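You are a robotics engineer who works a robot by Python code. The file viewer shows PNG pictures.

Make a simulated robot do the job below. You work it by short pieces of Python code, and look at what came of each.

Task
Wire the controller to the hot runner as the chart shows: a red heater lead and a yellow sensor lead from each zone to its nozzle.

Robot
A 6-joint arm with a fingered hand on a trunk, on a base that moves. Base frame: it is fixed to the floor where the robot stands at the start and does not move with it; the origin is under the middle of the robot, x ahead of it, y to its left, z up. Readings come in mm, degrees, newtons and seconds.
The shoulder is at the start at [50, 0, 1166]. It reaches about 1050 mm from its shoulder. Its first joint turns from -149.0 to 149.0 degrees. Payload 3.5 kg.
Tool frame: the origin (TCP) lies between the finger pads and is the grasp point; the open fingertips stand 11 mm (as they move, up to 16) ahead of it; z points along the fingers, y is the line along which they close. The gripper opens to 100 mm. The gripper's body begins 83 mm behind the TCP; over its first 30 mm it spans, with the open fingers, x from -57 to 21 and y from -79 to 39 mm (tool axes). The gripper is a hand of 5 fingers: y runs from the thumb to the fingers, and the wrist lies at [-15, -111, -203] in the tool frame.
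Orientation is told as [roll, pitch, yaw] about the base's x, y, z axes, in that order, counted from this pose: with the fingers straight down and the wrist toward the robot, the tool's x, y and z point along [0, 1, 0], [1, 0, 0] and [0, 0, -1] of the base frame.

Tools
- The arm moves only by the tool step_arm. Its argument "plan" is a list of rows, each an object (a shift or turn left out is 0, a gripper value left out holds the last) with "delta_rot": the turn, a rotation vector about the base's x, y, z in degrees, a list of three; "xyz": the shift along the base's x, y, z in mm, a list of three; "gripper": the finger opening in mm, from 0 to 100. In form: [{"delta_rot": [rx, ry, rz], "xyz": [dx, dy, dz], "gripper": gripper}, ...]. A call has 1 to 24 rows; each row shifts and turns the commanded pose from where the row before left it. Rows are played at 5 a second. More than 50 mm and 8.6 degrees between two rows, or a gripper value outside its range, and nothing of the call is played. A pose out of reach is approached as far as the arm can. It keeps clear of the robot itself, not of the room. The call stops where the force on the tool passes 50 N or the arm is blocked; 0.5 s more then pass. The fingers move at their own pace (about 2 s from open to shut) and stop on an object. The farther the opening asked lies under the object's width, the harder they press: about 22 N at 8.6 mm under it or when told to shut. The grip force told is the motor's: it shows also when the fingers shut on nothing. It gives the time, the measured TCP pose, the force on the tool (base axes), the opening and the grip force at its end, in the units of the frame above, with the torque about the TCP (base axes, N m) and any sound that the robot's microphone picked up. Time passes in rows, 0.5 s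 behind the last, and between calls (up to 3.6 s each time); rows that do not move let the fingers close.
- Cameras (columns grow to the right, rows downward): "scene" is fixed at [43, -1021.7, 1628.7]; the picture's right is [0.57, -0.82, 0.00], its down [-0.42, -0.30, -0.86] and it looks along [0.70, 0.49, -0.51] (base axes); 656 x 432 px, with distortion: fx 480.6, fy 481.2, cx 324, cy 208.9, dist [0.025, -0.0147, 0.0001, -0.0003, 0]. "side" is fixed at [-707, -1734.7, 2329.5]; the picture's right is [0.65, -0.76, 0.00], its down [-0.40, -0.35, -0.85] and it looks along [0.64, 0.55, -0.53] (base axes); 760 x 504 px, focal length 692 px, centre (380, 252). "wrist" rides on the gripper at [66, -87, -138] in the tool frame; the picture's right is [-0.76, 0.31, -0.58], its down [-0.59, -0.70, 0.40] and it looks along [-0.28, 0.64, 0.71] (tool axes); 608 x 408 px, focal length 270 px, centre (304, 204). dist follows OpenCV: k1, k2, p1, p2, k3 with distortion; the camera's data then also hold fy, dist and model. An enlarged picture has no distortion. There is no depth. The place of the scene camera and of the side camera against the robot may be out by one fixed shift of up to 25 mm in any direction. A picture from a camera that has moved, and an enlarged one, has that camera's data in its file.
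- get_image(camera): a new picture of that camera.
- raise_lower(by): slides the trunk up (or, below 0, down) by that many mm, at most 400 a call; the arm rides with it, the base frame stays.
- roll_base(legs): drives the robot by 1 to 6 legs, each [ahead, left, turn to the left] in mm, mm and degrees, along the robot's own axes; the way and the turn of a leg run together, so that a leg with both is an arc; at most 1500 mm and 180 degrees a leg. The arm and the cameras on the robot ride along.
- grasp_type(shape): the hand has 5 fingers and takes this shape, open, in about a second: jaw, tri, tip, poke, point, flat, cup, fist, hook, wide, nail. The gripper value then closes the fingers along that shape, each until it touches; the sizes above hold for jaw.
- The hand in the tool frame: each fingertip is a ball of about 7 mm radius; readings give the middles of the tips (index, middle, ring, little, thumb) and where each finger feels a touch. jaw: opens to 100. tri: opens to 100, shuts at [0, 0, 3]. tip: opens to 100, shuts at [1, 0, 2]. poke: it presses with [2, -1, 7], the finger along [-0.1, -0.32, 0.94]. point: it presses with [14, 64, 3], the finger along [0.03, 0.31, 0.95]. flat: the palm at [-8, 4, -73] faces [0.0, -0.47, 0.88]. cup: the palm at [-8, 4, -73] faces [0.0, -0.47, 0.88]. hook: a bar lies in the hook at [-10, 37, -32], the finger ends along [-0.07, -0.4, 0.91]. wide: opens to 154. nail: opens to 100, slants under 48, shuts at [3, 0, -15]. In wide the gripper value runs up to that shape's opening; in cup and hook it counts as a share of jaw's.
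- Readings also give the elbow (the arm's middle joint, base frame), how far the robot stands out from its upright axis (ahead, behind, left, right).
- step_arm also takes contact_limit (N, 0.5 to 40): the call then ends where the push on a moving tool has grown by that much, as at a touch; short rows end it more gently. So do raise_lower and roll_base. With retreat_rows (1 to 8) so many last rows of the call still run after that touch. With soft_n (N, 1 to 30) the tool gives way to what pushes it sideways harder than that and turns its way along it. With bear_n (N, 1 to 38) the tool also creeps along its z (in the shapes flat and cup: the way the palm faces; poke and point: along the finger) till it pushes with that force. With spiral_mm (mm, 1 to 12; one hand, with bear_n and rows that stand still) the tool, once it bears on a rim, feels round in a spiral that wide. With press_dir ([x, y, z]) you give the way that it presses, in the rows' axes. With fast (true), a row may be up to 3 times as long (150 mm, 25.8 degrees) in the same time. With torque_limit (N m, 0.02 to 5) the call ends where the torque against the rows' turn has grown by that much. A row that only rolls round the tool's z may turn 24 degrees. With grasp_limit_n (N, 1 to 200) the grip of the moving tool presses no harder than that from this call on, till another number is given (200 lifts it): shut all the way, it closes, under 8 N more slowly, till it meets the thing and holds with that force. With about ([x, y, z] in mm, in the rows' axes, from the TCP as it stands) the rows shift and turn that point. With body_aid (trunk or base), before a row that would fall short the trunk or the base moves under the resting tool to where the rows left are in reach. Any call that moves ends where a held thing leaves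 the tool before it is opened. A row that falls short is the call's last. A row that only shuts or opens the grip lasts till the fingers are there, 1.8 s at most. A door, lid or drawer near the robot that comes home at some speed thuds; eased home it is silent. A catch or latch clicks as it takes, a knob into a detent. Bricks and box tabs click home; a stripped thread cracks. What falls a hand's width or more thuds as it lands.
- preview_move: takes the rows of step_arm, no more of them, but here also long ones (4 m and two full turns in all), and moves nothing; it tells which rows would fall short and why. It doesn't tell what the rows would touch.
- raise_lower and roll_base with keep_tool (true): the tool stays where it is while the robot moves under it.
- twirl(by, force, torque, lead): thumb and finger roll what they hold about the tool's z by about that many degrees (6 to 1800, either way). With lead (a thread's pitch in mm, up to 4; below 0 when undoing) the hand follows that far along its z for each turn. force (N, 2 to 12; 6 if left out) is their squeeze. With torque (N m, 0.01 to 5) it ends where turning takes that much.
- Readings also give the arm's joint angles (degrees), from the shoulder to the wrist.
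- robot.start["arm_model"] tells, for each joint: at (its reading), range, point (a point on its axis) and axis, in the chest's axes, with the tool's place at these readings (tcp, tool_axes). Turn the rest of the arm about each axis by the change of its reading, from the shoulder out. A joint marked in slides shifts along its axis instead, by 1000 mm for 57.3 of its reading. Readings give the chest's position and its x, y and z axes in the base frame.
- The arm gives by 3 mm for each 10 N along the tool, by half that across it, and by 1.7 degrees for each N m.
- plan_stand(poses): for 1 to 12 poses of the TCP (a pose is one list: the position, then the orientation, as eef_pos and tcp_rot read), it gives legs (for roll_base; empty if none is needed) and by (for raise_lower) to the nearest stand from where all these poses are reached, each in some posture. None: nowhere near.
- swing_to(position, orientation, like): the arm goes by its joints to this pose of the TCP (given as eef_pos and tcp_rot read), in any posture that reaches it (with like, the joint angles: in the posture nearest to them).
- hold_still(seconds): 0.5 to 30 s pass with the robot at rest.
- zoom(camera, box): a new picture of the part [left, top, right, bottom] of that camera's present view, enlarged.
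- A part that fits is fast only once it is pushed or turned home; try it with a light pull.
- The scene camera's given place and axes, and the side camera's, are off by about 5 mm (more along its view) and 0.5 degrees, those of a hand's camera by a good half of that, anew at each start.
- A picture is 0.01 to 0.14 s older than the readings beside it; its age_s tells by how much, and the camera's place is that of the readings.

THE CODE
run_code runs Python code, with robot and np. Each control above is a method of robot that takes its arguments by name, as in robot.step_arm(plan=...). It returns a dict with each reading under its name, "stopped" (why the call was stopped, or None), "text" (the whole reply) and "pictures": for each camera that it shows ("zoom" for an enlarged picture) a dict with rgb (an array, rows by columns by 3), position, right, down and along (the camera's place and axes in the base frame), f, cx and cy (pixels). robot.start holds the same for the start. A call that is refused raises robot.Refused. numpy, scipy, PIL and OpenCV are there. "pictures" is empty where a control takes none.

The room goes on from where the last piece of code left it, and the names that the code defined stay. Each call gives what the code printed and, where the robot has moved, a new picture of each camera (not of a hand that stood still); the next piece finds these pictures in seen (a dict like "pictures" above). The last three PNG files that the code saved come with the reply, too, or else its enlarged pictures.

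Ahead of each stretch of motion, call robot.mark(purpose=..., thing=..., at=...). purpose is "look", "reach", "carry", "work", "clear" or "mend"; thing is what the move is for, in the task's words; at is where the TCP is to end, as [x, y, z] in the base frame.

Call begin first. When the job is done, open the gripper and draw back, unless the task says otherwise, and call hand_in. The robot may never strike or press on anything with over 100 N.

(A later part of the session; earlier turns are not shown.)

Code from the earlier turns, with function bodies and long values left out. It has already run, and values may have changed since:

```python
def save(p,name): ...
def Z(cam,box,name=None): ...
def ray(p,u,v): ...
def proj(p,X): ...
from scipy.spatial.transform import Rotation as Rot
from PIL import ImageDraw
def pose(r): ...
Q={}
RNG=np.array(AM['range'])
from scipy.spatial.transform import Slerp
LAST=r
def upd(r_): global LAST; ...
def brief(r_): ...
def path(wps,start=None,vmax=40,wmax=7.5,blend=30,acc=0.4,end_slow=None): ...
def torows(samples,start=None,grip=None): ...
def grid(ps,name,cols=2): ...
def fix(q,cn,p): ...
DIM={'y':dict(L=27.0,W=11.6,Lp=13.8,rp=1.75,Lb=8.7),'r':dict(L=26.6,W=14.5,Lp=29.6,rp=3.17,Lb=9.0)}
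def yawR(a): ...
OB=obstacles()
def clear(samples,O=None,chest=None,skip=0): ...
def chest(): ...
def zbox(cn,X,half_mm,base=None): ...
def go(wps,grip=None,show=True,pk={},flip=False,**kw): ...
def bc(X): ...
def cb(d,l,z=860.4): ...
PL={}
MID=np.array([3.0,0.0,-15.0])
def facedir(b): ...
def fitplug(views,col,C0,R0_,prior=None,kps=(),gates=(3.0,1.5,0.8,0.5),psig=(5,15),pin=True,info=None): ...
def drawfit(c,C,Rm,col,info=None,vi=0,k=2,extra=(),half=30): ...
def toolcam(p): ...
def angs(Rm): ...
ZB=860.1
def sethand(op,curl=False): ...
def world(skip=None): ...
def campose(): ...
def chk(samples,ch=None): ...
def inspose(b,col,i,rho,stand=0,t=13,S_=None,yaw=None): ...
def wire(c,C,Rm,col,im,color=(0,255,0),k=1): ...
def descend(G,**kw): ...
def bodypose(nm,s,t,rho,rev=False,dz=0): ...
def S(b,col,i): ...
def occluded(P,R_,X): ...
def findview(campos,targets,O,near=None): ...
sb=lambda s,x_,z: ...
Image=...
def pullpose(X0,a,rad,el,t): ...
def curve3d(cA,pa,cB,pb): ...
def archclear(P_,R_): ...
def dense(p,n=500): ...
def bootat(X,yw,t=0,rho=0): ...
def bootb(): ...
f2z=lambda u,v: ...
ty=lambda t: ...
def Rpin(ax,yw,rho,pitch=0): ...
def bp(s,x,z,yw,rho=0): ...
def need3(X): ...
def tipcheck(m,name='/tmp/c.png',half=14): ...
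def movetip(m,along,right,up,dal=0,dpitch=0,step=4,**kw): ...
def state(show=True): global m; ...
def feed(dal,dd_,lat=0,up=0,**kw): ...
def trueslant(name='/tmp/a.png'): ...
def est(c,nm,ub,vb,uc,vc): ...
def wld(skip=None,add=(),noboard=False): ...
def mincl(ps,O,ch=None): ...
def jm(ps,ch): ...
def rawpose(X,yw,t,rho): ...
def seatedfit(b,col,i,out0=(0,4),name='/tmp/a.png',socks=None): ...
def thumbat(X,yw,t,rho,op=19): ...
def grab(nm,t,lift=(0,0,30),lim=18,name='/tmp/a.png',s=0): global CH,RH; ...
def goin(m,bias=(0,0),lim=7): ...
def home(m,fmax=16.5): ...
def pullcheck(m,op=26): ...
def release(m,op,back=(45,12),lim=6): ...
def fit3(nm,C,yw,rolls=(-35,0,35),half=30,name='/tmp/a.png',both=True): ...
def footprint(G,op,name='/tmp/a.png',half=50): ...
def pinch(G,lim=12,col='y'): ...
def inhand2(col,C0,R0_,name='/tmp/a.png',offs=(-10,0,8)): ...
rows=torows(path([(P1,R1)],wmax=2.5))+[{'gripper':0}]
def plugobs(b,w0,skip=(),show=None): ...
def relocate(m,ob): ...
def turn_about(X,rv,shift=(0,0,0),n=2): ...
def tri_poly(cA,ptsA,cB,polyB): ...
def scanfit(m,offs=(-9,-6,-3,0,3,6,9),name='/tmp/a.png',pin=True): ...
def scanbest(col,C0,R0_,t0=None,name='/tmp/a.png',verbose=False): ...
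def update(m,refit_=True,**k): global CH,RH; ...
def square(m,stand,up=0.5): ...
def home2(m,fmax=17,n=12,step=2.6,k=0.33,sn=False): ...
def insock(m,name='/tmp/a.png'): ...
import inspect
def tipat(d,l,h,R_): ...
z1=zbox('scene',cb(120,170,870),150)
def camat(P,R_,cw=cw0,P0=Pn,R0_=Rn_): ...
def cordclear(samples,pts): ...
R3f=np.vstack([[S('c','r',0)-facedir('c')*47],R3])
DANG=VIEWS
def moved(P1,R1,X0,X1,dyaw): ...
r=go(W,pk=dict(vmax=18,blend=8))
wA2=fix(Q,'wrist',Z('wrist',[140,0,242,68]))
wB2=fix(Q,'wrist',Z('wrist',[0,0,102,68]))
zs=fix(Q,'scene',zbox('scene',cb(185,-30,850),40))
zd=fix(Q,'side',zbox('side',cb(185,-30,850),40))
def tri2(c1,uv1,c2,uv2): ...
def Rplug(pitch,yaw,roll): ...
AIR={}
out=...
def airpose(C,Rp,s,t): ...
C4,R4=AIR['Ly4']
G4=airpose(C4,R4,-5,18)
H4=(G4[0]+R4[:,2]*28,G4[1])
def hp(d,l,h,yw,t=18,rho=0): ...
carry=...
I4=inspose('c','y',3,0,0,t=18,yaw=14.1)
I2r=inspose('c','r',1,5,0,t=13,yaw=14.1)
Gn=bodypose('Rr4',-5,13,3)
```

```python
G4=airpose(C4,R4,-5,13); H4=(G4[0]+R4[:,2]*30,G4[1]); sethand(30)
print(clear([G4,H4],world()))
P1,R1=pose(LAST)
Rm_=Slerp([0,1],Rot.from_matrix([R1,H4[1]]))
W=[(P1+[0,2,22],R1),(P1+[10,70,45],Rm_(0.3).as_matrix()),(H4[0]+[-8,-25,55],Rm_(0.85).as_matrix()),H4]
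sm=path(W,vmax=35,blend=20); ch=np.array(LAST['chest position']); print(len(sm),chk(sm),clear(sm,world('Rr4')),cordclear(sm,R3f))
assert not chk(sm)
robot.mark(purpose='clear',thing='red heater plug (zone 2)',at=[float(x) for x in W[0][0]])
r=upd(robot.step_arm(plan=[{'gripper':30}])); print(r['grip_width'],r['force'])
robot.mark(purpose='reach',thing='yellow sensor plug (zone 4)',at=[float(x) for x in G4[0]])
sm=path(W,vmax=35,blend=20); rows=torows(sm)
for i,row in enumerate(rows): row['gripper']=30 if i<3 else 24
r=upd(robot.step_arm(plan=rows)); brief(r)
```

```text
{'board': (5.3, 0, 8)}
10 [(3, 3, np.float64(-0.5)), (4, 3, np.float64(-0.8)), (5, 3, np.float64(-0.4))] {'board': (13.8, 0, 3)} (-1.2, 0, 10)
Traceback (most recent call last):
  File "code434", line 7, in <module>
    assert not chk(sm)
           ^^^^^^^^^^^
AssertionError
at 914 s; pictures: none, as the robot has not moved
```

```python
W=[(P1+[0,2,22],R1),(P1+[38,70,38],Rm_(0.4).as_matrix()),(H4[0]+[4,-25,55],Rm_(0.9).as_matrix()),H4]
sm=path(W,vmax=35,blend=20); print(len(sm),chk(sm),clear(sm,world('Rr4')),cordclear(sm,R3f))
assert not chk(sm)
robot.mark(purpose='clear',thing='red heater plug (zone 2)',at=[float(x) for x in W[0][0]])
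r=upd(robot.step_arm(plan=[{'gripper':30}])); print(r['grip_width'],r['force'])
robot.mark(purpose='reach',thing='yellow sensor plug (zone 4)',at=[float(x) for x in G4[0]])
sm=path(W,vmax=35,blend=20); rows=torows(sm)
for i,row in enumerate(rows): row['gripper']=30 if i<3 else 24
r=upd(robot.step_arm(plan=rows)); brief(r)
cw=fix(Q,'wrist',zbox('wrist',C4,34)); inf={}
C5,R5,n=fitplug([cw],'y',C4,R4,psig=(4,8),info=inf,gates=(4,2,1.0,0.5)); print(C5,angs(R5),n,inf['cost'])
save({'rgb':drawfit(cw,C5,R5,'y',inf,k=1.5,half=40)},'a.png')
```

```text
11 [] {'board': (13.0, 0, 3)} (-1.8, 0, 10)
29.8 [-0.3, 0.4, 0.3]
stopped: None | t: 918.7 | eef_pos: [764.2, 153.9, 833.2] | tcp_rot: [-41.6, 1.6, -2.4] | force: [0.4, 0.9, 0.0] | moment: [-0.01, 0.01, -0.01] | grip_width: 24.7 | grasp_force: 0.0 | fingertips: [[2.9, 19.3, -13.8], [-8.9, -12.2, -32.5], [-23.3, -16.4, -41.1], [-32.8, -16.5, -49.1], [2.7, -19.1, -14.3]] | joint angles: [-17.1, 66.9, 0.0, 4.0, -58.8, -54.3, 35.7] | joints allow a turn about the tool's z of: [110.0, -160.0]
[760.9 141.9 819.6] [-60.2  90.3   2.9] [(342, 24)] 30.050962684508704
at 919 s; pictures: scene, wrist, side, a.png
```

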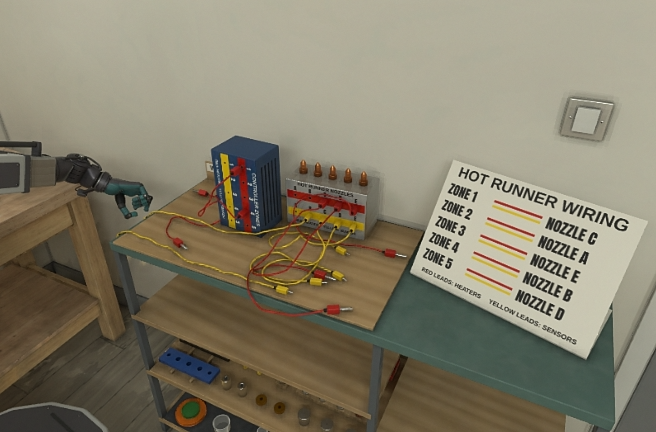

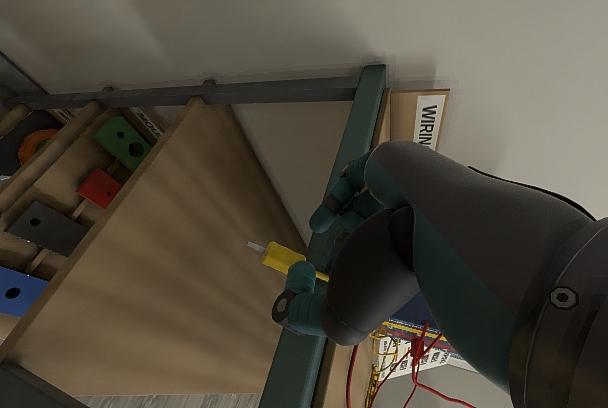

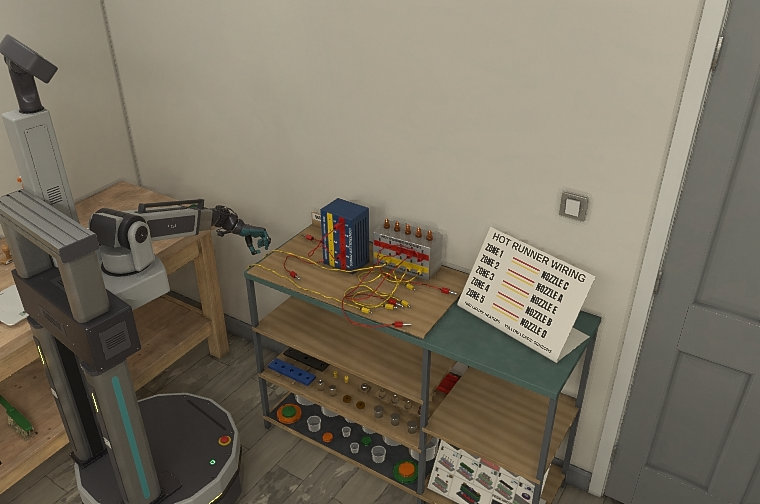

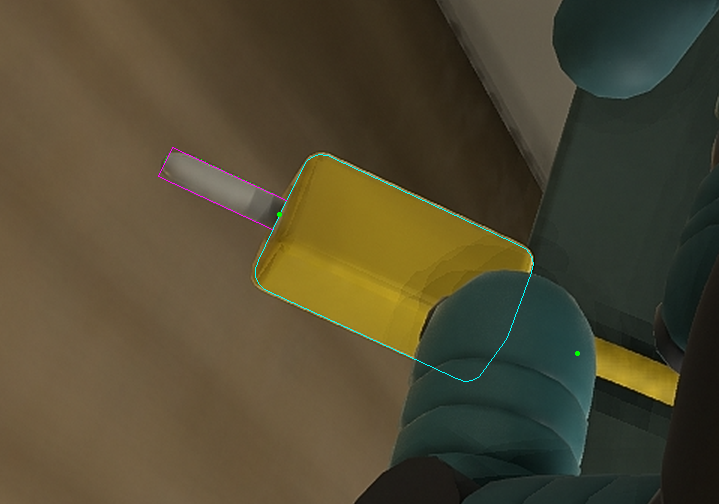

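```python
inf={}
C6,R6,n=fitplug([cw],'y',C5,R5,psig=(15,20),info=inf,gates=(2,1.5,1.0,0.5,0.4)); print(C6,angs(R6),n,inf['cost'],np.sqrt(np.diag(inf['cov'])).round(2))
cs=fix(Q,'scene',zbox('scene',C4,20)); cd=fix(Q,'side',zbox('side',C4,20))
inf2={}; C7,R7,n=fitplug([cw,DANG['Ly4'][0]],'y',C6,R6,psig=(15,20),info=inf2,gates=(3,2,1.5,1.0)); print(C7,angs(R7),n,inf2['cost'])
im=Image.fromarray(np.asarray(cs['rgb'])); wire(cs,C6,R6,'y',im); im2=Image.fromarray(np.asarray(cd['rgb'])); wire(cd,C6,R6,'y',im2)
grid([drawfit(cw,C6,R6,'y',inf,k=1.3,half=36),drawfit(DANG['Ly4'][0],C6,R6,'y',k=1.5,half=36),np.array(im),np.array(im2)],'a.png')
```

```text
[760.9 141.8 819.6] [-60.2  90.3   3. ] [(333, 24)] 24.72052851326756 [0.3 0.5 0.3 0.9 0.8 0.9]
[760.7 142.1 819.9] [-56.   93.4   8.1] [(342, 24), (245, 5)] 84.02918797785617
at 919 s; pictures: a.png
```

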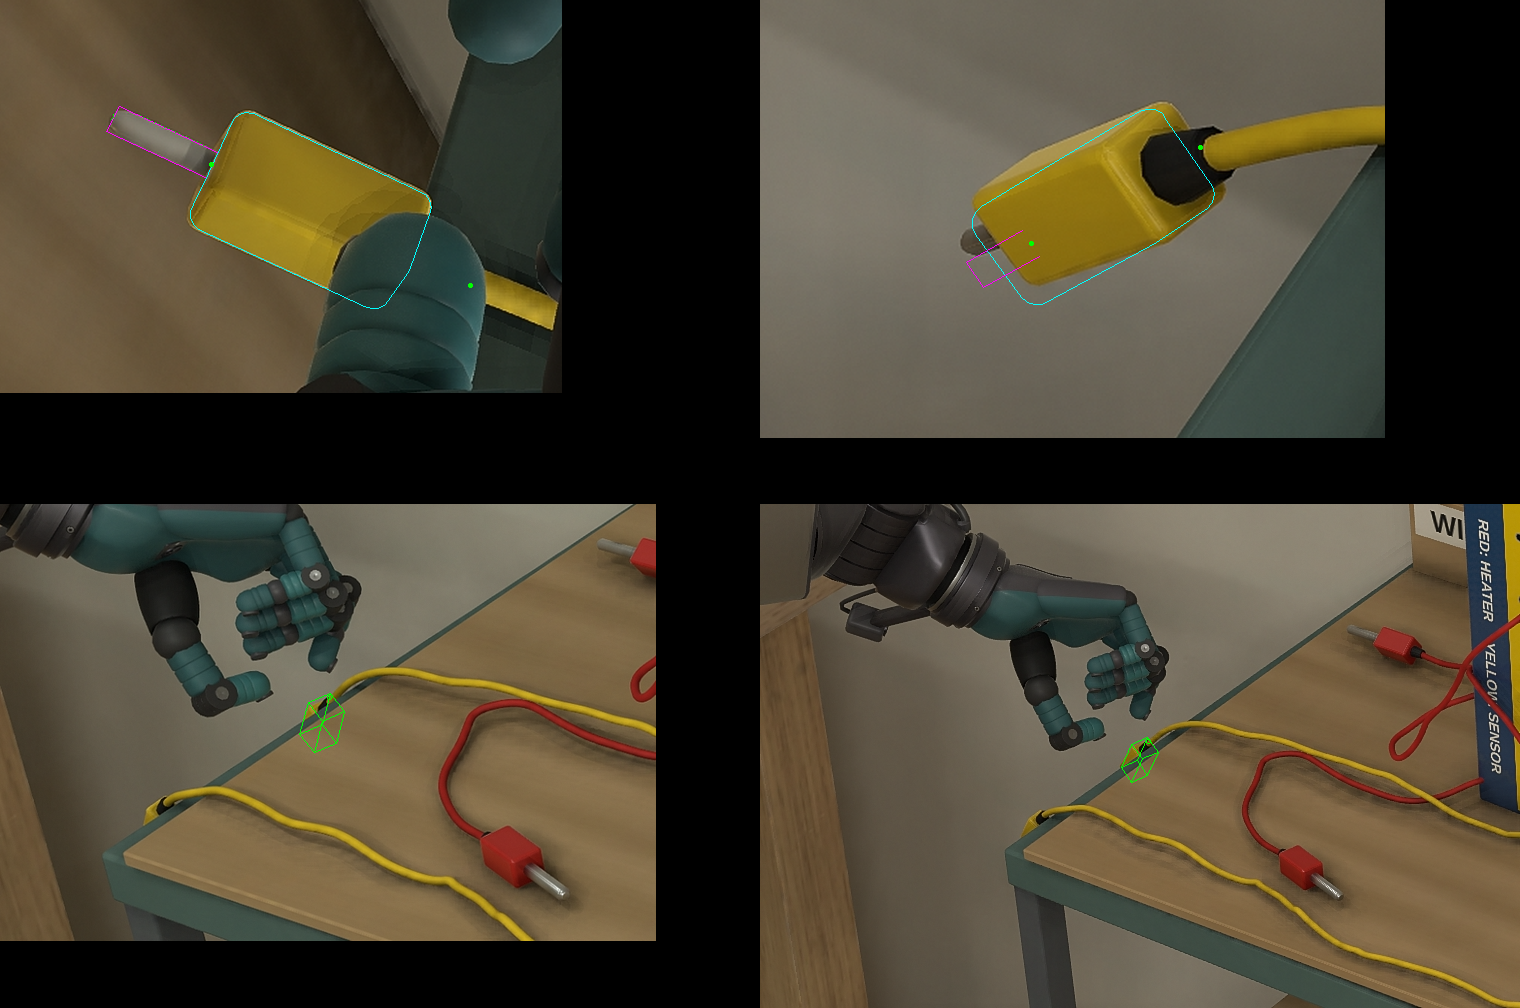

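```python
C4,R4=np.array([760.8,142.0,819.8]),Rplug(-56.5,91.5,0); R4=Rplug(-56.5,91.5,4)
print(angs(R4),angs(R7),angs(R6))
R4=Rot.from_matrix([R6,R7]).mean().as_matrix(); R4=Rot.from_rotvec(R4[:,1]*np.radians(-1.5)).as_matrix()@R4; print(angs(R4))
G4=airpose(C4,R4,-4.5,14); sethand(24); print(clear([G4],world()),chk([G4]))
descend(G4)
cw=fix(Q,'wrist',zbox('wrist',C4,34)); inf={}
C5,R5,n=fitplug([cw],'y',C4,R4,psig=(4,8),info=inf,gates=(3,2,1.0,0.5)); print(C5,angs(R5),n,inf['cost'])
Pc,Rc,Pn,Rn=campose(); print('plug in tool',Rc.T@(C5-Pc))
save({'rgb':drawfit(cw,C5,R5,'y',inf,k=1.5,half=40)},'a.png')
```

```text
[-56.5  91.5   2.2] [-56.   93.4   8.1] [-60.2  90.3   3. ]
[-56.6  91.6   5.5]
{'board': (4.3, 0, 8)} []
down [757.9, 127.2, 816.9] [1.0, 0.5, -0.2] None None
[761.  142.5 820.1] [-55.7  94.1   4.6] [(414, 24)] 23.032887443250647
plug in tool [  8.3   0.7 -13.7]
at 920 s; pictures: scene, wrist, side, a.png
```

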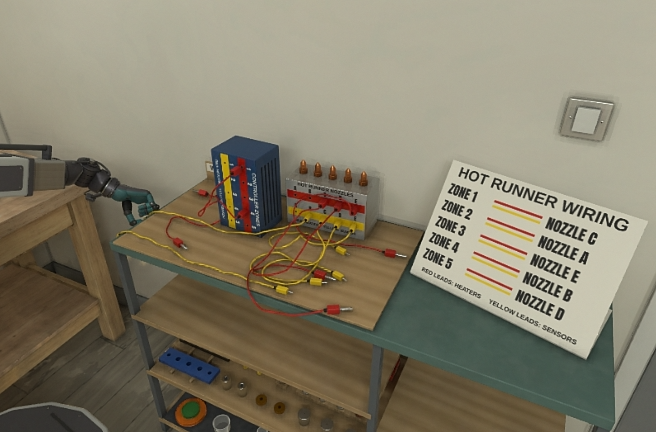

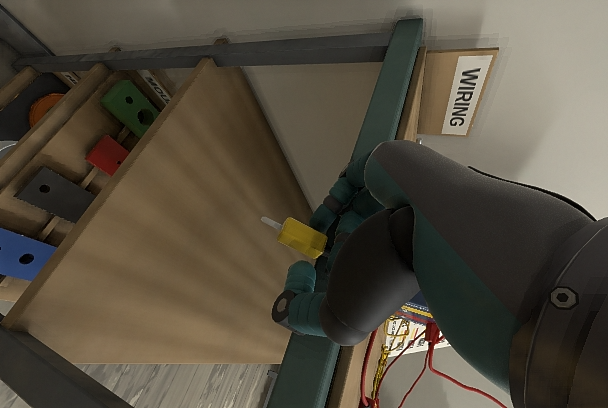

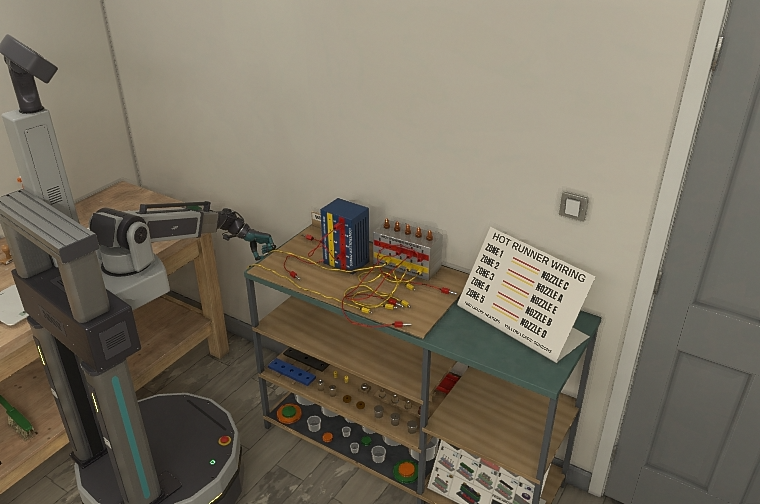

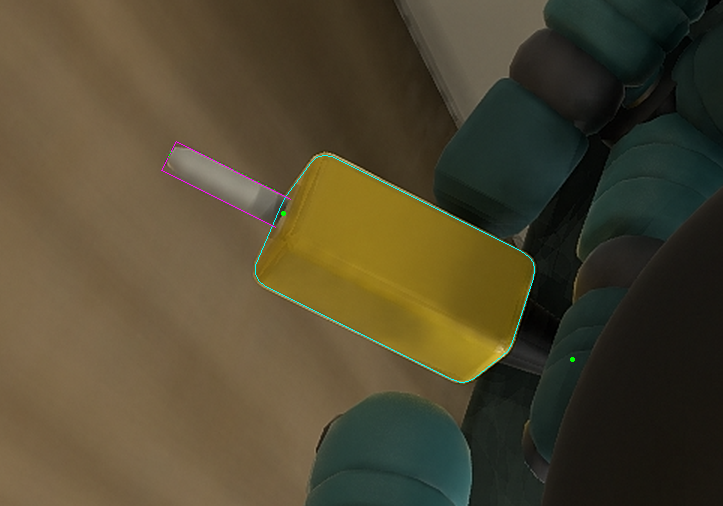

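```python
r=upd(robot.step_arm(plan=[{'gripper':0}],grasp_limit_n=14)); brief(r)
```

```text
stopped: None | t: 921.9 | eef_pos: [758.0, 127.2, 817.0] | tcp_rot: [-42.8, 5.5, -6.6] | force: [0.3, 0.1, -0.2] | mean force: [0.15, -0.1, -0.05] | moment: [-0.03, -0.01, -0.02] | grip_width: 7.0 | grasp_force: 13.8 | fingertips: [[8.2, 10.1, -16.6], [-7.7, -15.6, -37.5], [-22.8, -18.1, -46.3], [-30.9, -16.6, -55.3], [2.8, -12.5, -14.5]] | touch: [[7.2, 7.0, -15.4], None, None, None, [4.0, -7.2, -16.1]] | joint angles: [-14.9, 66.0, 0.0, 4.8, -56.8, -57.3, 33.5] | joints allow a turn about the tool's z of: [100.0, -100.0]
at 922 s; pictures: scene, wrist, side
```

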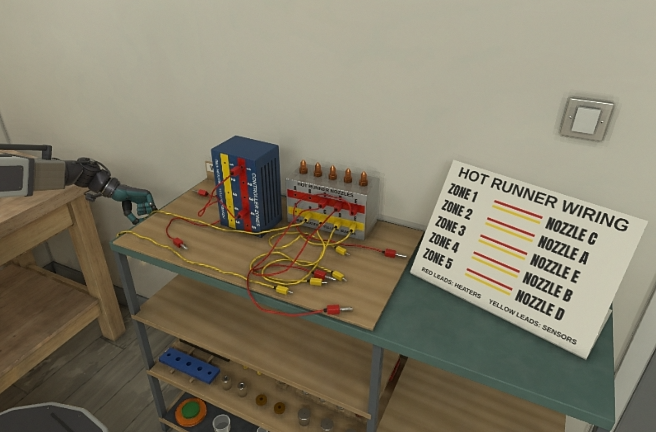

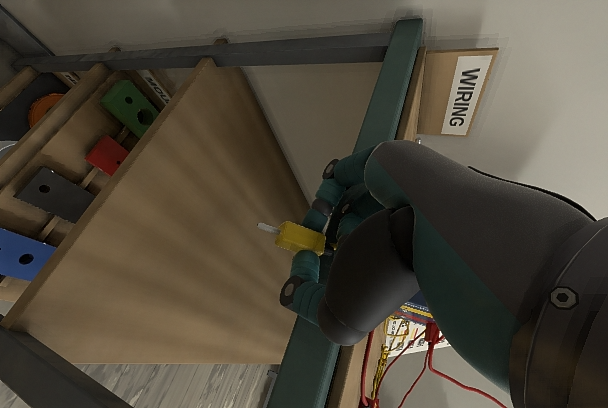

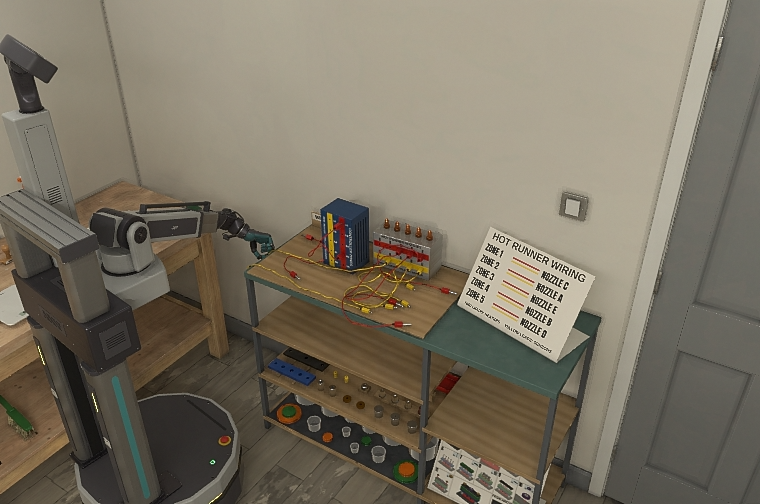

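```python
CH,RH=scanbest('y',np.array([9.5,-1.0,-13.7]),Rplug(14,-13,0),t0=14,name='a.png')
# r3's short taut part
cs=fix(Q,'scene',zbox('scene',S('c','y',3)-facedir('c')*20,70)); save(cs,'s.png')
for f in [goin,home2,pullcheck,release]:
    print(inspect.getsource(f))
```

```text
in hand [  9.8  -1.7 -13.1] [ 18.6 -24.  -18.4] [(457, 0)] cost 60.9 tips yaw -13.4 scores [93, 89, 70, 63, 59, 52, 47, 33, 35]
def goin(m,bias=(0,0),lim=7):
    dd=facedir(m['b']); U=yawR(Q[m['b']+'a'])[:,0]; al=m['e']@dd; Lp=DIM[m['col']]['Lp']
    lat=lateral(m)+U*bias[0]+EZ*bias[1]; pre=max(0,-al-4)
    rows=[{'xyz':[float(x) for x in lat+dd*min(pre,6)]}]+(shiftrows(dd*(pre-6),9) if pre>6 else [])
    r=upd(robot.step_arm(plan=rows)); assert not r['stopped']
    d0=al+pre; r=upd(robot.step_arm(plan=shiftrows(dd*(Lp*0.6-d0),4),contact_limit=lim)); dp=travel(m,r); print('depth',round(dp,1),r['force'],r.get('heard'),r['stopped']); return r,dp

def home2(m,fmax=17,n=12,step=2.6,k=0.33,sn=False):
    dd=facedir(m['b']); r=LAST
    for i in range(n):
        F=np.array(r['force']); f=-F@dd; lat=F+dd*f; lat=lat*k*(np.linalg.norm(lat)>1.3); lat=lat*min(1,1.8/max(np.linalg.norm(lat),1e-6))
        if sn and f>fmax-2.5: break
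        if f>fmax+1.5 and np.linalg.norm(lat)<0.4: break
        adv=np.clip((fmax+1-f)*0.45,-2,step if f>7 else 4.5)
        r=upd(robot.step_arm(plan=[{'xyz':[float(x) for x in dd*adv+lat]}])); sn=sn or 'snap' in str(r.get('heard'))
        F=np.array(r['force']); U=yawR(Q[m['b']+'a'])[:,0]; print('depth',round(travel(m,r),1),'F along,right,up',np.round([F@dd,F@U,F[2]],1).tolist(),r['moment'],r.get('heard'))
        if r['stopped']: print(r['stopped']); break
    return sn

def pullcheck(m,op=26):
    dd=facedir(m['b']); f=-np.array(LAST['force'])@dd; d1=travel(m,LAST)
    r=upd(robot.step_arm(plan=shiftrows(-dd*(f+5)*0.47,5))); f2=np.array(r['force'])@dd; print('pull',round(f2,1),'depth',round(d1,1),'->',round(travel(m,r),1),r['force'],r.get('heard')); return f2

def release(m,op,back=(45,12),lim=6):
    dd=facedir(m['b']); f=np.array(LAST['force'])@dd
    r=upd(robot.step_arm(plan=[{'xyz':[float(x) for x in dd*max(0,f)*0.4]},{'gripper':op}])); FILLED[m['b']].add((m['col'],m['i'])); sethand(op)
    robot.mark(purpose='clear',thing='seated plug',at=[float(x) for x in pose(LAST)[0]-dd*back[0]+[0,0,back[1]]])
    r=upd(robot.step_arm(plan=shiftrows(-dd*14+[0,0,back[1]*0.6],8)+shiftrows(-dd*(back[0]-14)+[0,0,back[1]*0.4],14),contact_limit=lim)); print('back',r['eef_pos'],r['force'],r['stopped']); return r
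at 922 s; pictures: a.png, s.png
```

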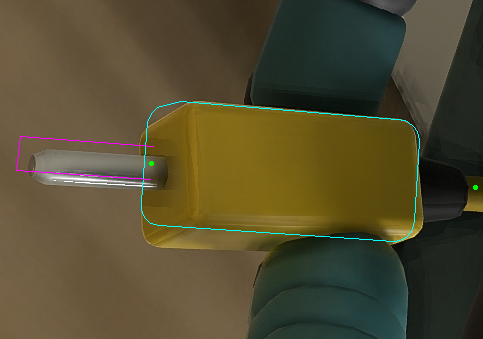

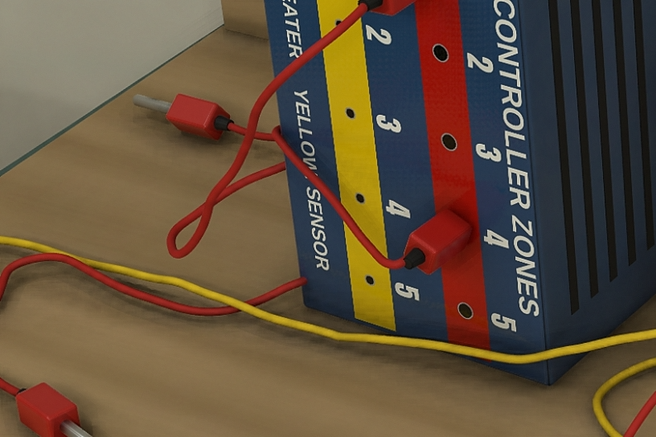

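```python
def refit_hand(col,C0,pts=(8,14,20),yws=(-20,-10,0),ros=(-20,0,20),name='a.png'):
    w0=robot.get_image(camera='wrist')['pictures']['wrist']; ct=toolcam(w0); d=DIM[col]; Lt=d['L']/2+d['Lp']
    u,v=proj(ct,C0+np.array([1,0,0.2])*(Lt-d['L']/2-6)/2); hw=53 if col=='y' else 68; hh=int(round(hw*408/608)); ca=toolcam(Z('wrist',[int(u)-hw,int(v)-hh,int(u)+hw,int(v)+hh])); res=[]
    for pt in pts:
        for yw_ in yws:
            for ro in ros:
                inf={}
                try: C,Rm,n=fitplug([ca],col,C0,Rplug(pt,yw_,ro),psig=(3,10),info=inf,gates=(3,2,1.4,1.0,0.5))
                except Exception as e: continue
                res.append((inf['cost']-0.12*n[0][0]-0.5*n[0][1],C,Rm,n,inf))
    res.sort(key=lambda t:t[0])
    for t in res[:5]: print(round(t[0],1),t[1].round(1),angs(t[2]).round(1),t[3])
    _,C,Rm,n,inf=res[0]; grid([drawfit(ca,C,Rm,col,inf,k=1.3,half=26 if col=='y' else 38)],name,cols=1); return C,Rm
CH,RH=refit_hand('y',np.array([9.8,-2,-13.1]))
```

```text
9.6 [  9.6  -1.5 -12.9] [  8.1 -28.3  70. ] [(447, 0)]
12.1 [  9.5  -1.3 -12.7] [  7.6 -28.6 -18.1] [(471, 6)]
12.2 [  9.5  -1.4 -12.8] [  5.4 -29.4 -18.1] [(473, 5)]
12.4 [  9.5  -1.4 -12.9] [  7.5 -28.6 -18.1] [(472, 5)]
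14.6 [  9.6  -1.5 -13. ] [  6.  -29.2 -18.1] [(472, 8)]
at 922 s; pictures: a.png
```

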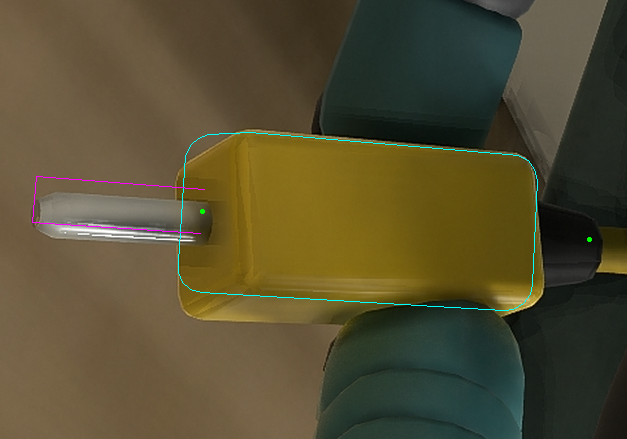

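```python
CH,RH=np.array([9.6,-1.5,-13.0]),Rplug(12,-17,0)
Bboot=S('h','y',1)-facedir('h')*37; print(bc(Bboot),Bboot[2]-ZB)
def linecl(P_,R_,pts=R3f,sag=0):
    A=P_+R_@(CH-RH[:,0]*23); t=np.linspace(0,1,100)[:,None]; X=Bboot*(1-t)+A*t
    s_=np.r_[0,np.cumsum(np.linalg.norm(np.diff(pts,axis=0),axis=1))]; ss=np.arange(0,s_[-1],3); D=np.stack([np.interp(ss,s_,pts[:,i]) for i in range(3)],1)
    return round(np.linalg.norm(A-Bboot)),round(np.linalg.norm((X[:,None]-D[None])[...,:2],axis=2).min()),round(np.linalg.norm(X[:,None]-D[None],axis=2).min())
for cx in (-20,-40):
    ch=(cx,130,1213); print(ch,[jm([p],ch) for p in [I4,Gn,I2r]])
    for a in [(0,30,40,70,10),(-20,50,45,60,13),(-30,80,100,50,13),(-35,130,190,45,13),(-30,240,300,45,13),(0,400,370,45,13),(20,400,260,45,13),(35,320,160,30,13),(90,262,110,20,13)]:
        p=hp(*a); print(a,jm([p],ch),linecl(*p))
```

```text
[256.8 464.6] 44.26171869741245
(-20, 130, 1213) [24, 10, 13]
(0, 30, 40, 70, 10) 2 (493, 1, 32)
(-20, 50, 45, 60, 13) -3 (489, 1, 42)
(-30, 80, 100, 50, 13) -6 (477, 2, 39)
(-35, 130, 190, 45, 13) -3 (464, 16, 41)
(-30, 240, 300, 45, 13) 18 (444, 53, 60)
(0, 400, 370, 45, 13) 31 (423, 123, 123)
(20, 400, 260, 45, 13) 37 (331, 121, 125)
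(35, 320, 160, 30, 13) 42 (293, 71, 96)
(90, 262, 110, 20, 13) 45 (273, 15, 47)
(-40, 130, 1213) [18, 5, 8]
(0, 30, 40, 70, 10) 7 (493, 1, 32)
(-20, 50, 45, 60, 13) 2 (489, 1, 42)
(-30, 80, 100, 50, 13) -1 (477, 2, 39)
(-35, 130, 190, 45, 13) 1 (464, 16, 41)
(-30, 240, 300, 45, 13) 23 (444, 53, 60)
(0, 400, 370, 45, 13) 30 (423, 123, 123)
(20, 400, 260, 45, 13) 33 (331, 121, 125)
(35, 320, 160, 30, 13) 47 (293, 71, 96)
(90, 262, 110, 20, 13) 40 (273, 15, 47)
at 922 s; pictures: none, as the robot has not moved
```

```python
sethand(13)
P1,R1=pose(LAST); L1=hp(150,5,42,72,10)
Rm_=Slerp([0,1],Rot.from_matrix([R1,L1[1]]))
X1=P1+R1@MID
W=[(X1+[0,6,30]-Rm_(0.15).as_matrix()@MID,Rm_(0.15).as_matrix()),(X1+[-2,-8,68]-Rm_(0.6).as_matrix()@MID,Rm_(0.6).as_matrix()),L1]
sm=path(W,vmax=30,blend=15); print(len(sm),chk(sm),clear(sm,{k:v for k,v in world('Rr4').items()}))
assert not chk(sm)
robot.mark(purpose='carry',thing='yellow sensor plug (zone 4)',at=[float(x) for x in I4[0]])
r=go(W,pk=dict(vmax=30,blend=15))
r=upd(robot.roll_base(legs=[[-150,0,0]])); brief(r); print(chest(),bc(pose(LAST)[0]))
z1=zbox('scene',cb(120,220,880),200); save(z1,'s.png')
```

```text
9 [(7, 3, np.float64(-0.1)), (8, 3, np.float64(-0.1))] {'board': (9.0, 0, 8)}
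Traceback (most recent call last):
  File "code442", line 7, in <module>
    assert not chk(sm)
           ^^^^^^^^^^^
AssertionError
at 922 s; pictures: none, as the robot has not moved
```

```python
L1=hp(156,5,40,64,10)
Rm_=Slerp([0,1],Rot.from_matrix([R1,L1[1]]))
W=[(X1+[0,6,30]-Rm_(0.15).as_matrix()@MID,Rm_(0.15).as_matrix()),(X1+[0,-8,68]-Rm_(0.6).as_matrix()@MID,Rm_(0.6).as_matrix()),L1]
sm=path(W,vmax=30,blend=15); print(len(sm),chk(sm),clear(sm,{k:v for k,v in world('Rr4').items()}))
assert not chk(sm)
robot.mark(purpose='carry',thing='yellow sensor plug (zone 4)',at=[float(x) for x in I4[0]])
r=go(W,pk=dict(vmax=30,blend=15))
r=upd(robot.roll_base(legs=[[-150,0,0]])); brief(r); print(chest(),bc(pose(LAST)[0]))
z1=zbox('scene',cb(120,220,880),200); save(z1,'s.png')
```

```text
10 [] {'board': (8.1, 0, 8)}
stopped: None | t: 924.9 | eef_pos: [764.1, 96.2, 884.4] | tcp_rot: [9.9, -0.1, -26.1] | force: [0.7, -0.4, 0.7] | moment: [0.02, 0.03, -0.01] | grip_width: 5.8 | grasp_force: 14.4 | fingertips: [[4.4, 9.3, -15.3], [-7.7, -15.8, -48.4], [-23.1, -19.0, -55.8], [-31.9, -17.1, -63.6], [5.9, -10.9, -15.5]] | touch: [[4.5, 6.0, -14.9], None, None, None, [4.9, -7.1, -16.1]] | joint angles: [3.9, 74.0, 0.0, 0.2, -9.6, -36.7, 31.2] | joints allow a turn about the tool's z of: [150.0, 0.0]
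stopped: None | t: 926.6 | eef_pos: [614.8, 96.1, 884.6] | tcp_rot: [9.9, -0.1, -25.9] | force: [0.6, -1.4, -0.5] | moment: [-0.01, 0.04, 0.04] | grip_width: 5.9 | grasp_force: 13.5 | fingertips: [[4.4, 9.3, -15.3], [-7.7, -15.8, -48.4], [-23.1, -19.0, -55.8], [-31.9, -17.1, -63.6], [3.9, -11.5, -15.5]] | touch: [[3.9, 5.2, -15.0], None, None, None, [4.4, -7.3, -13.8]] | joint angles: [4.0, 74.1, 0.0, 0.2, -9.5, -36.7, 30.9]
(array([ -21.8,  131.7, 1213.9]), np.float64(-0.034377463582554155)) [  8.3 -17.2]
at 927 s; pictures: scene, wrist, side, s.png
```

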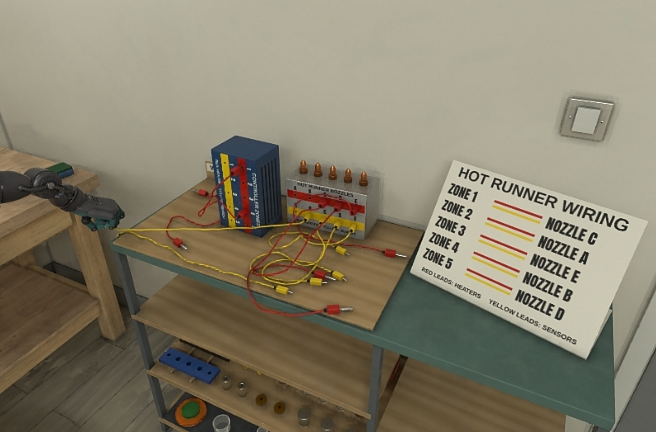

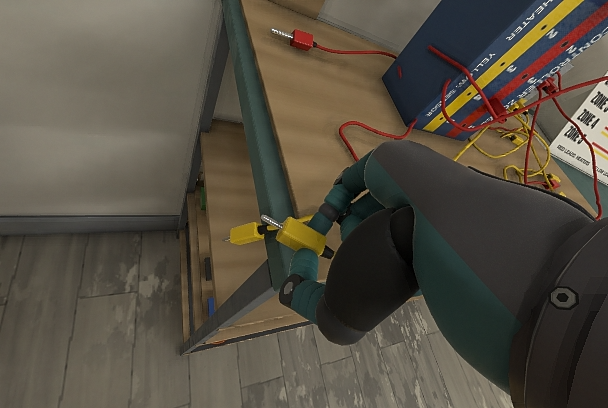

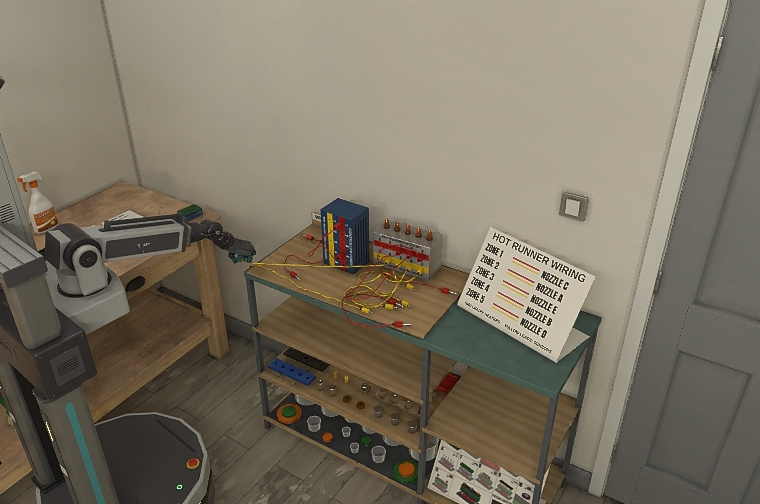

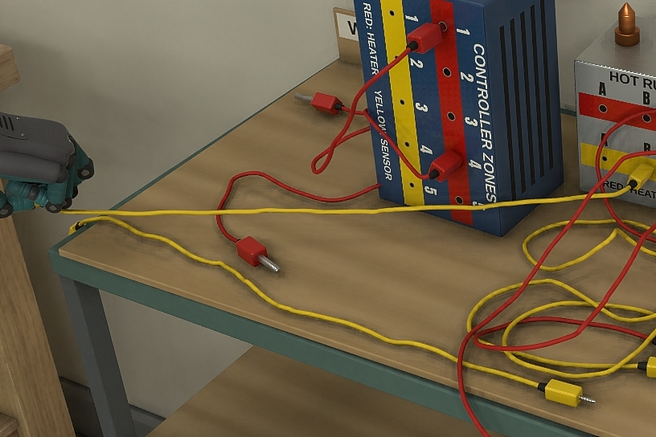

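```python
W=[hp(3,30,52,58,11),hp(-6,80,95,50,13),hp(-12,140,180,45,13),hp(-15,250,310,45,13),hp(-5,340,365,45,13),hp(5,400,360,45,13)]
sm=path(W,vmax=40,blend=40); print(len(sm),chk(sm),[linecl(*p)[::2] for p in sm])
assert not chk(sm)
r=go(W,pk=dict(vmax=40,blend=40))
z1=zbox('scene',cb(120,420,1000),260); save(z1,'s.png')
```

```text
16 [] [(519, 24), (497, 24), (476, 27), (460, 28), (449, 32), (441, 35), (435, 38), (430, 39), (429, 44), (431, 51), (433, 58), (432, 68), (431, 83), (426, 100), (417, 115), (412, 123)]
stopped: None | t: 930.7 | eef_pos: [676.2, -318.7, 1204.7] | tcp_rot: [13.0, -0.1, -45.0] | force: [0.9, -0.8, -0.7] | moment: [0.0, 0.03, 0.0] | grip_width: 5.9 | grasp_force: 14.1 | fingertips: [[4.4, 9.3, -15.3], [-7.7, -15.8, -48.4], [-23.1, -19.0, -55.8], [-31.9, -17.1, -63.6], [1.5, -11.8, -15.1]] | touch: [[3.8, 6.1, -14.7], None, None, None, [2.4, -6.2, -15.3]] | joint angles: [38.1, 105.5, 0.0, 12.2, 6.6, -67.0, 10.7] | joints allow a turn about the tool's z of: [90.0, -70.0]
at 931 s; pictures: scene, wrist, side, s.png
```

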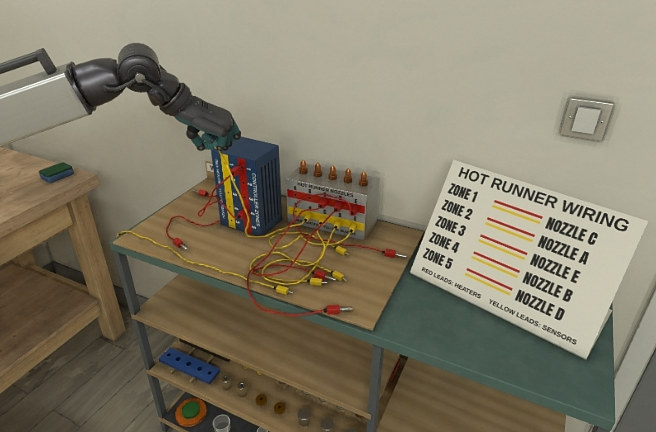

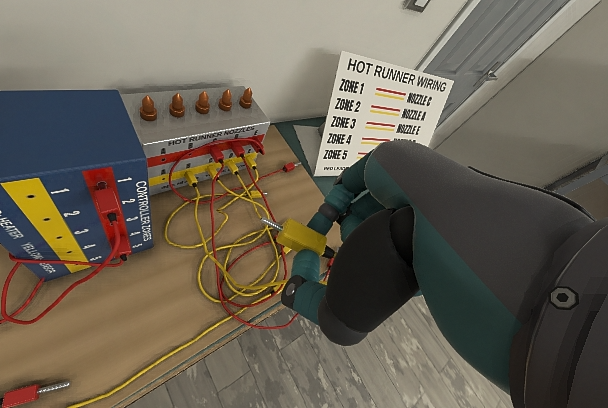

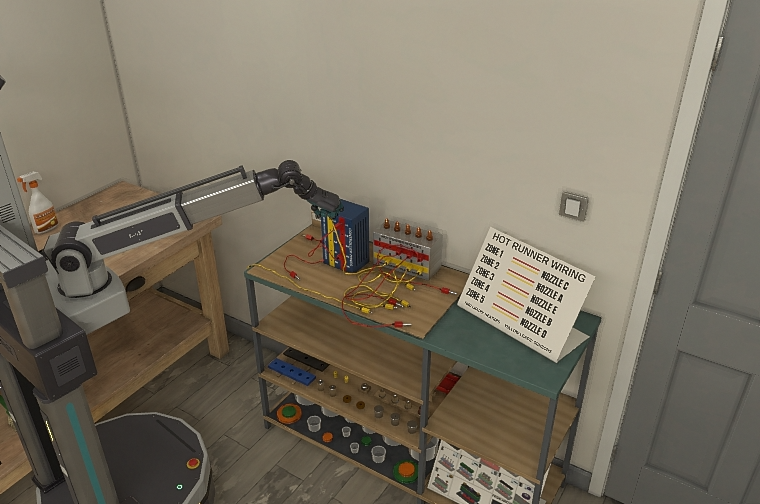

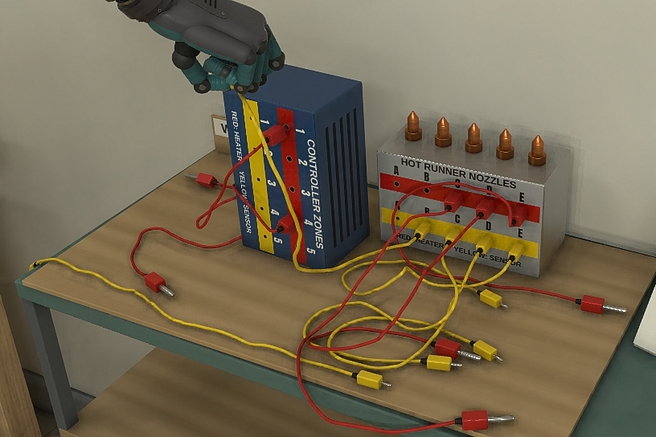

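```python
TOP=fix(Q,'wrist',Z('wrist',[130,125,340,266])); TOP2=fix(Q,'wrist',Z('wrist',[130,215,340,356])); TOP3=fix(Q,'wrist',Z('wrist',[0,190,180,330]))
def gridov(c,z=ZB+2,k=2,ds=range(0,401,50),ls=range(0,801,50)):
    im=Image.fromarray(np.asarray(c['rgb'])).resize((int(c['rgb'].shape[1]*k),int(c['rgb'].shape[0]*k)),Image.LANCZOS); dr=ImageDraw.Draw(im)
    for d_ in ds:
        for l_ in ls:
            X=cb(d_,l_,z)
            if (X-c['position'])@c['along']<20: continue
            u,v=proj(c,X)*k
            if 0<u<im.width and 0<v<im.height: dr.line([u-4,v,u+4,v],fill=(0,255,255)); dr.line([u,v-4,u,v+4],fill=(0,255,255)); dr.text((u+3,v+2),f'{d_},{l_}',fill=(255,255,255))
    return np.array(im)
save({'rgb':gridov(TOP)},'a.png'); save({'rgb':gridov(TOP2)},'b.png'); save({'rgb':gridov(TOP3,k=1.5)},'c.png')
```

```text
at 931 s; pictures: a.png, b.png, c.png
```

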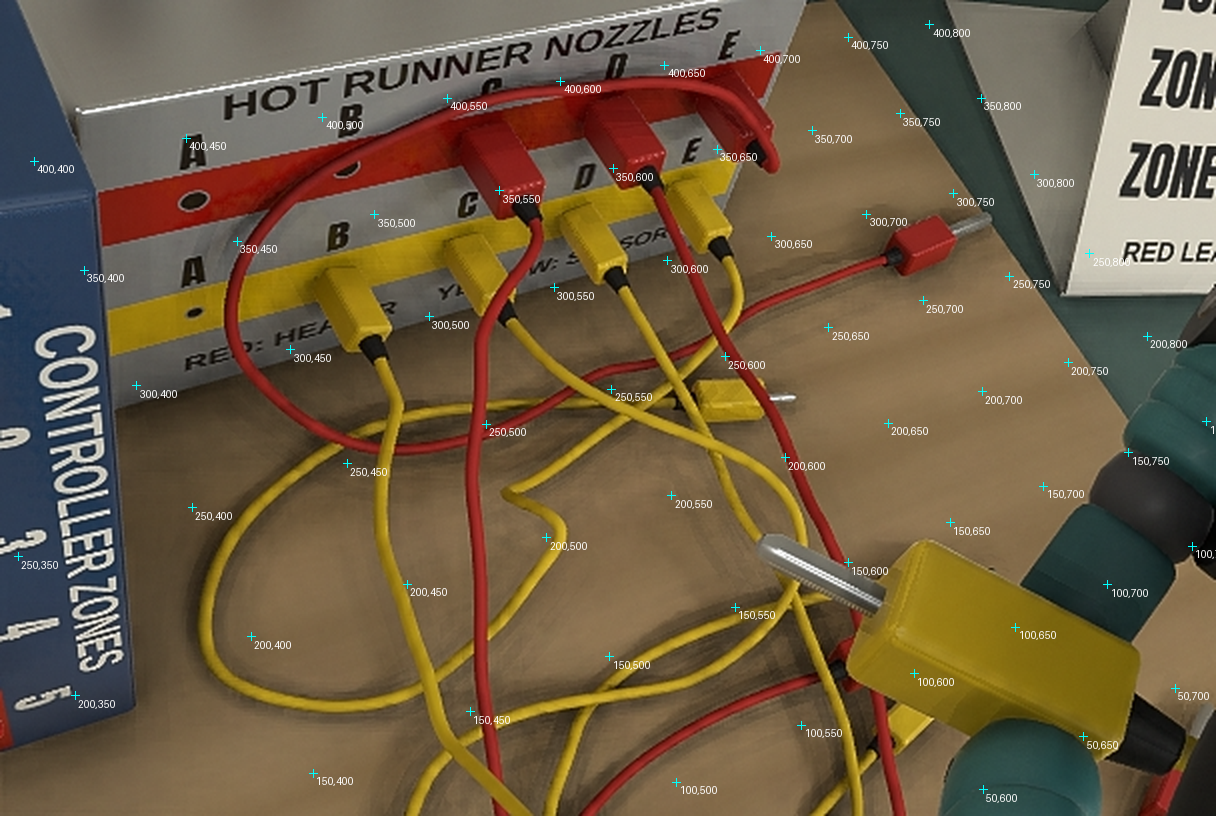

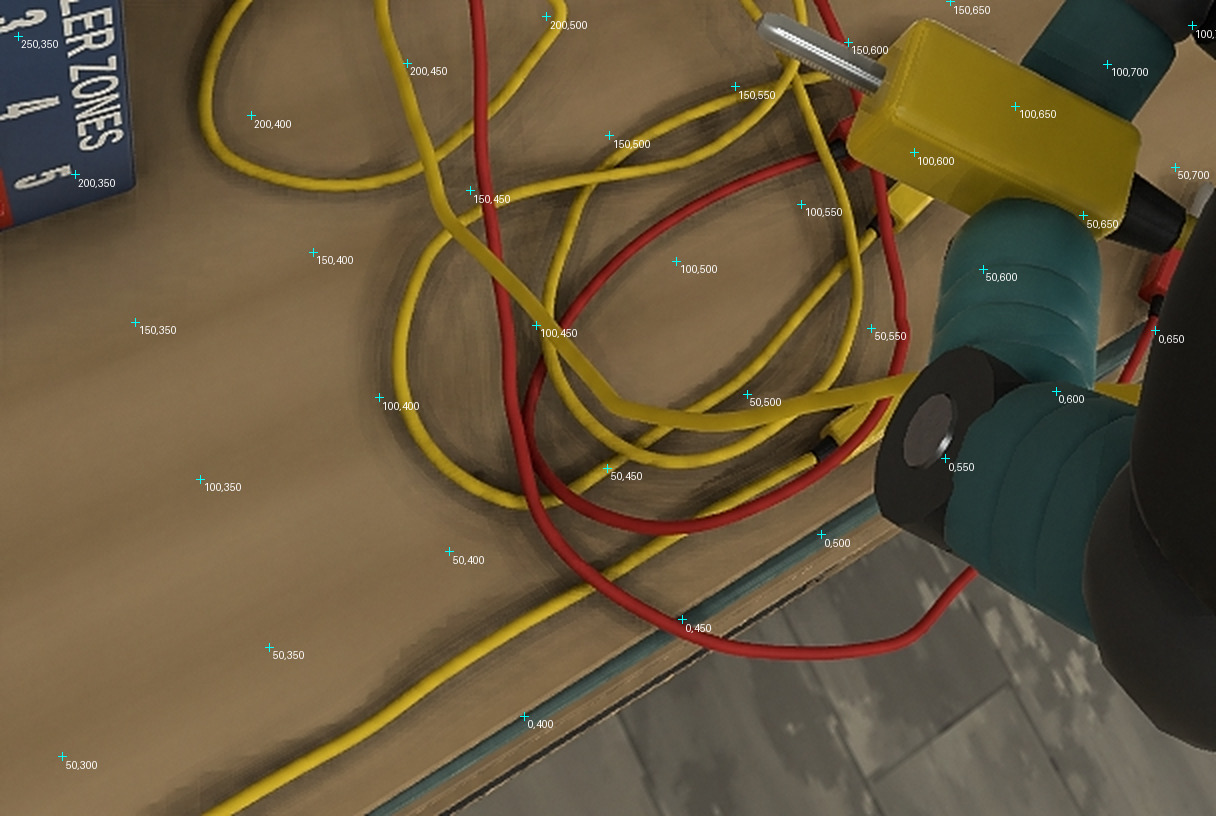

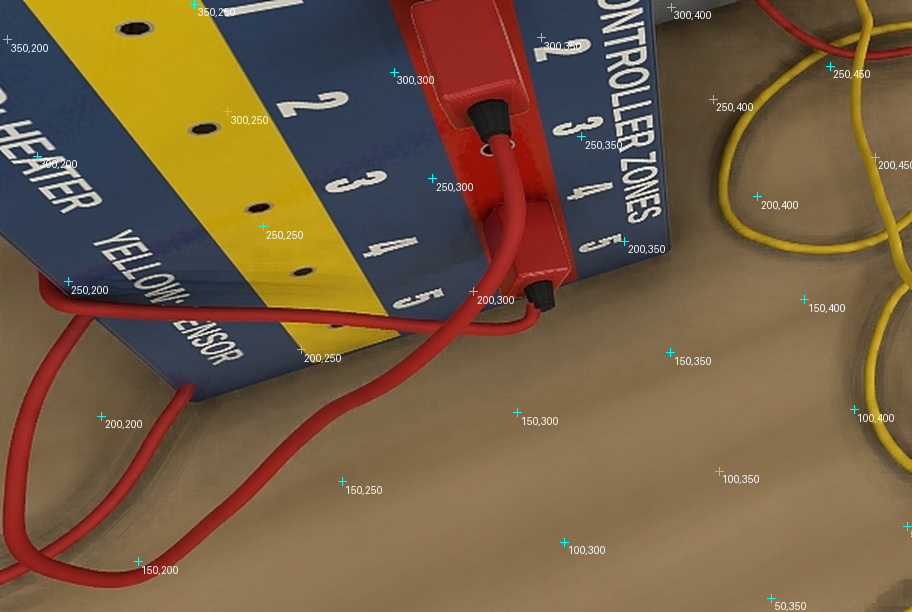

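```python
res=tri_poly(cs,[(283,143),(300,165),(315,185),(335,210),(350,228),(365,246),(380,260),(400,264)],TOP3,np.array([(42,285),(60,304),(250,315),(440,326),(510,330),(535,318)])/1.5)
s4=S('c','y',3); dd=facedir('c'); U=yawR(Q['ca'])[:,0]; R3s=[]
for e,X in res: v=X-s4; print(round(e,1),np.round([v@dd,v@U,v[2]],1)); R3s.append(X)
R3s=np.array(R3s)
CH,RH=refit_hand('y',np.array([9.0,-0.5,-13.1]),yws=(-10,0,8),ros=(-10,10))
```

```text
0.0 [ -1.4 -39.6  18.4]
0.0 [ -5.  -27.3  12. ]
0.0 [ -7.5 -17.3   5.5]
0.0 [-12.6  -2.1  -0.7]
0.0 [-17.4  10.1  -4.1]
0.0 [-21.9  22.1  -7.6]
0.0 [-31.1  38.4  -4.9]
0.9 [-33.7  51.7  -1.7]
-51.2 [  9.1  -1.4 -15.6] [ 8.4 -4.7 -0.9] [(506, 19)]
-51.2 [  9.1  -1.4 -15.6] [ 8.4 -4.7 -0.9] [(506, 19)]
-51.1 [  9.1  -1.4 -15.6] [ 8.4 -4.7 -0.9] [(506, 19)]
-51.1 [  9.1  -1.4 -15.6] [ 8.4 -4.7 -0.9] [(506, 19)]
-51.1 [  9.1  -1.4 -15.6] [ 8.4 -4.7 -0.9] [(506, 19)]
at 931 s; pictures: a.png
```

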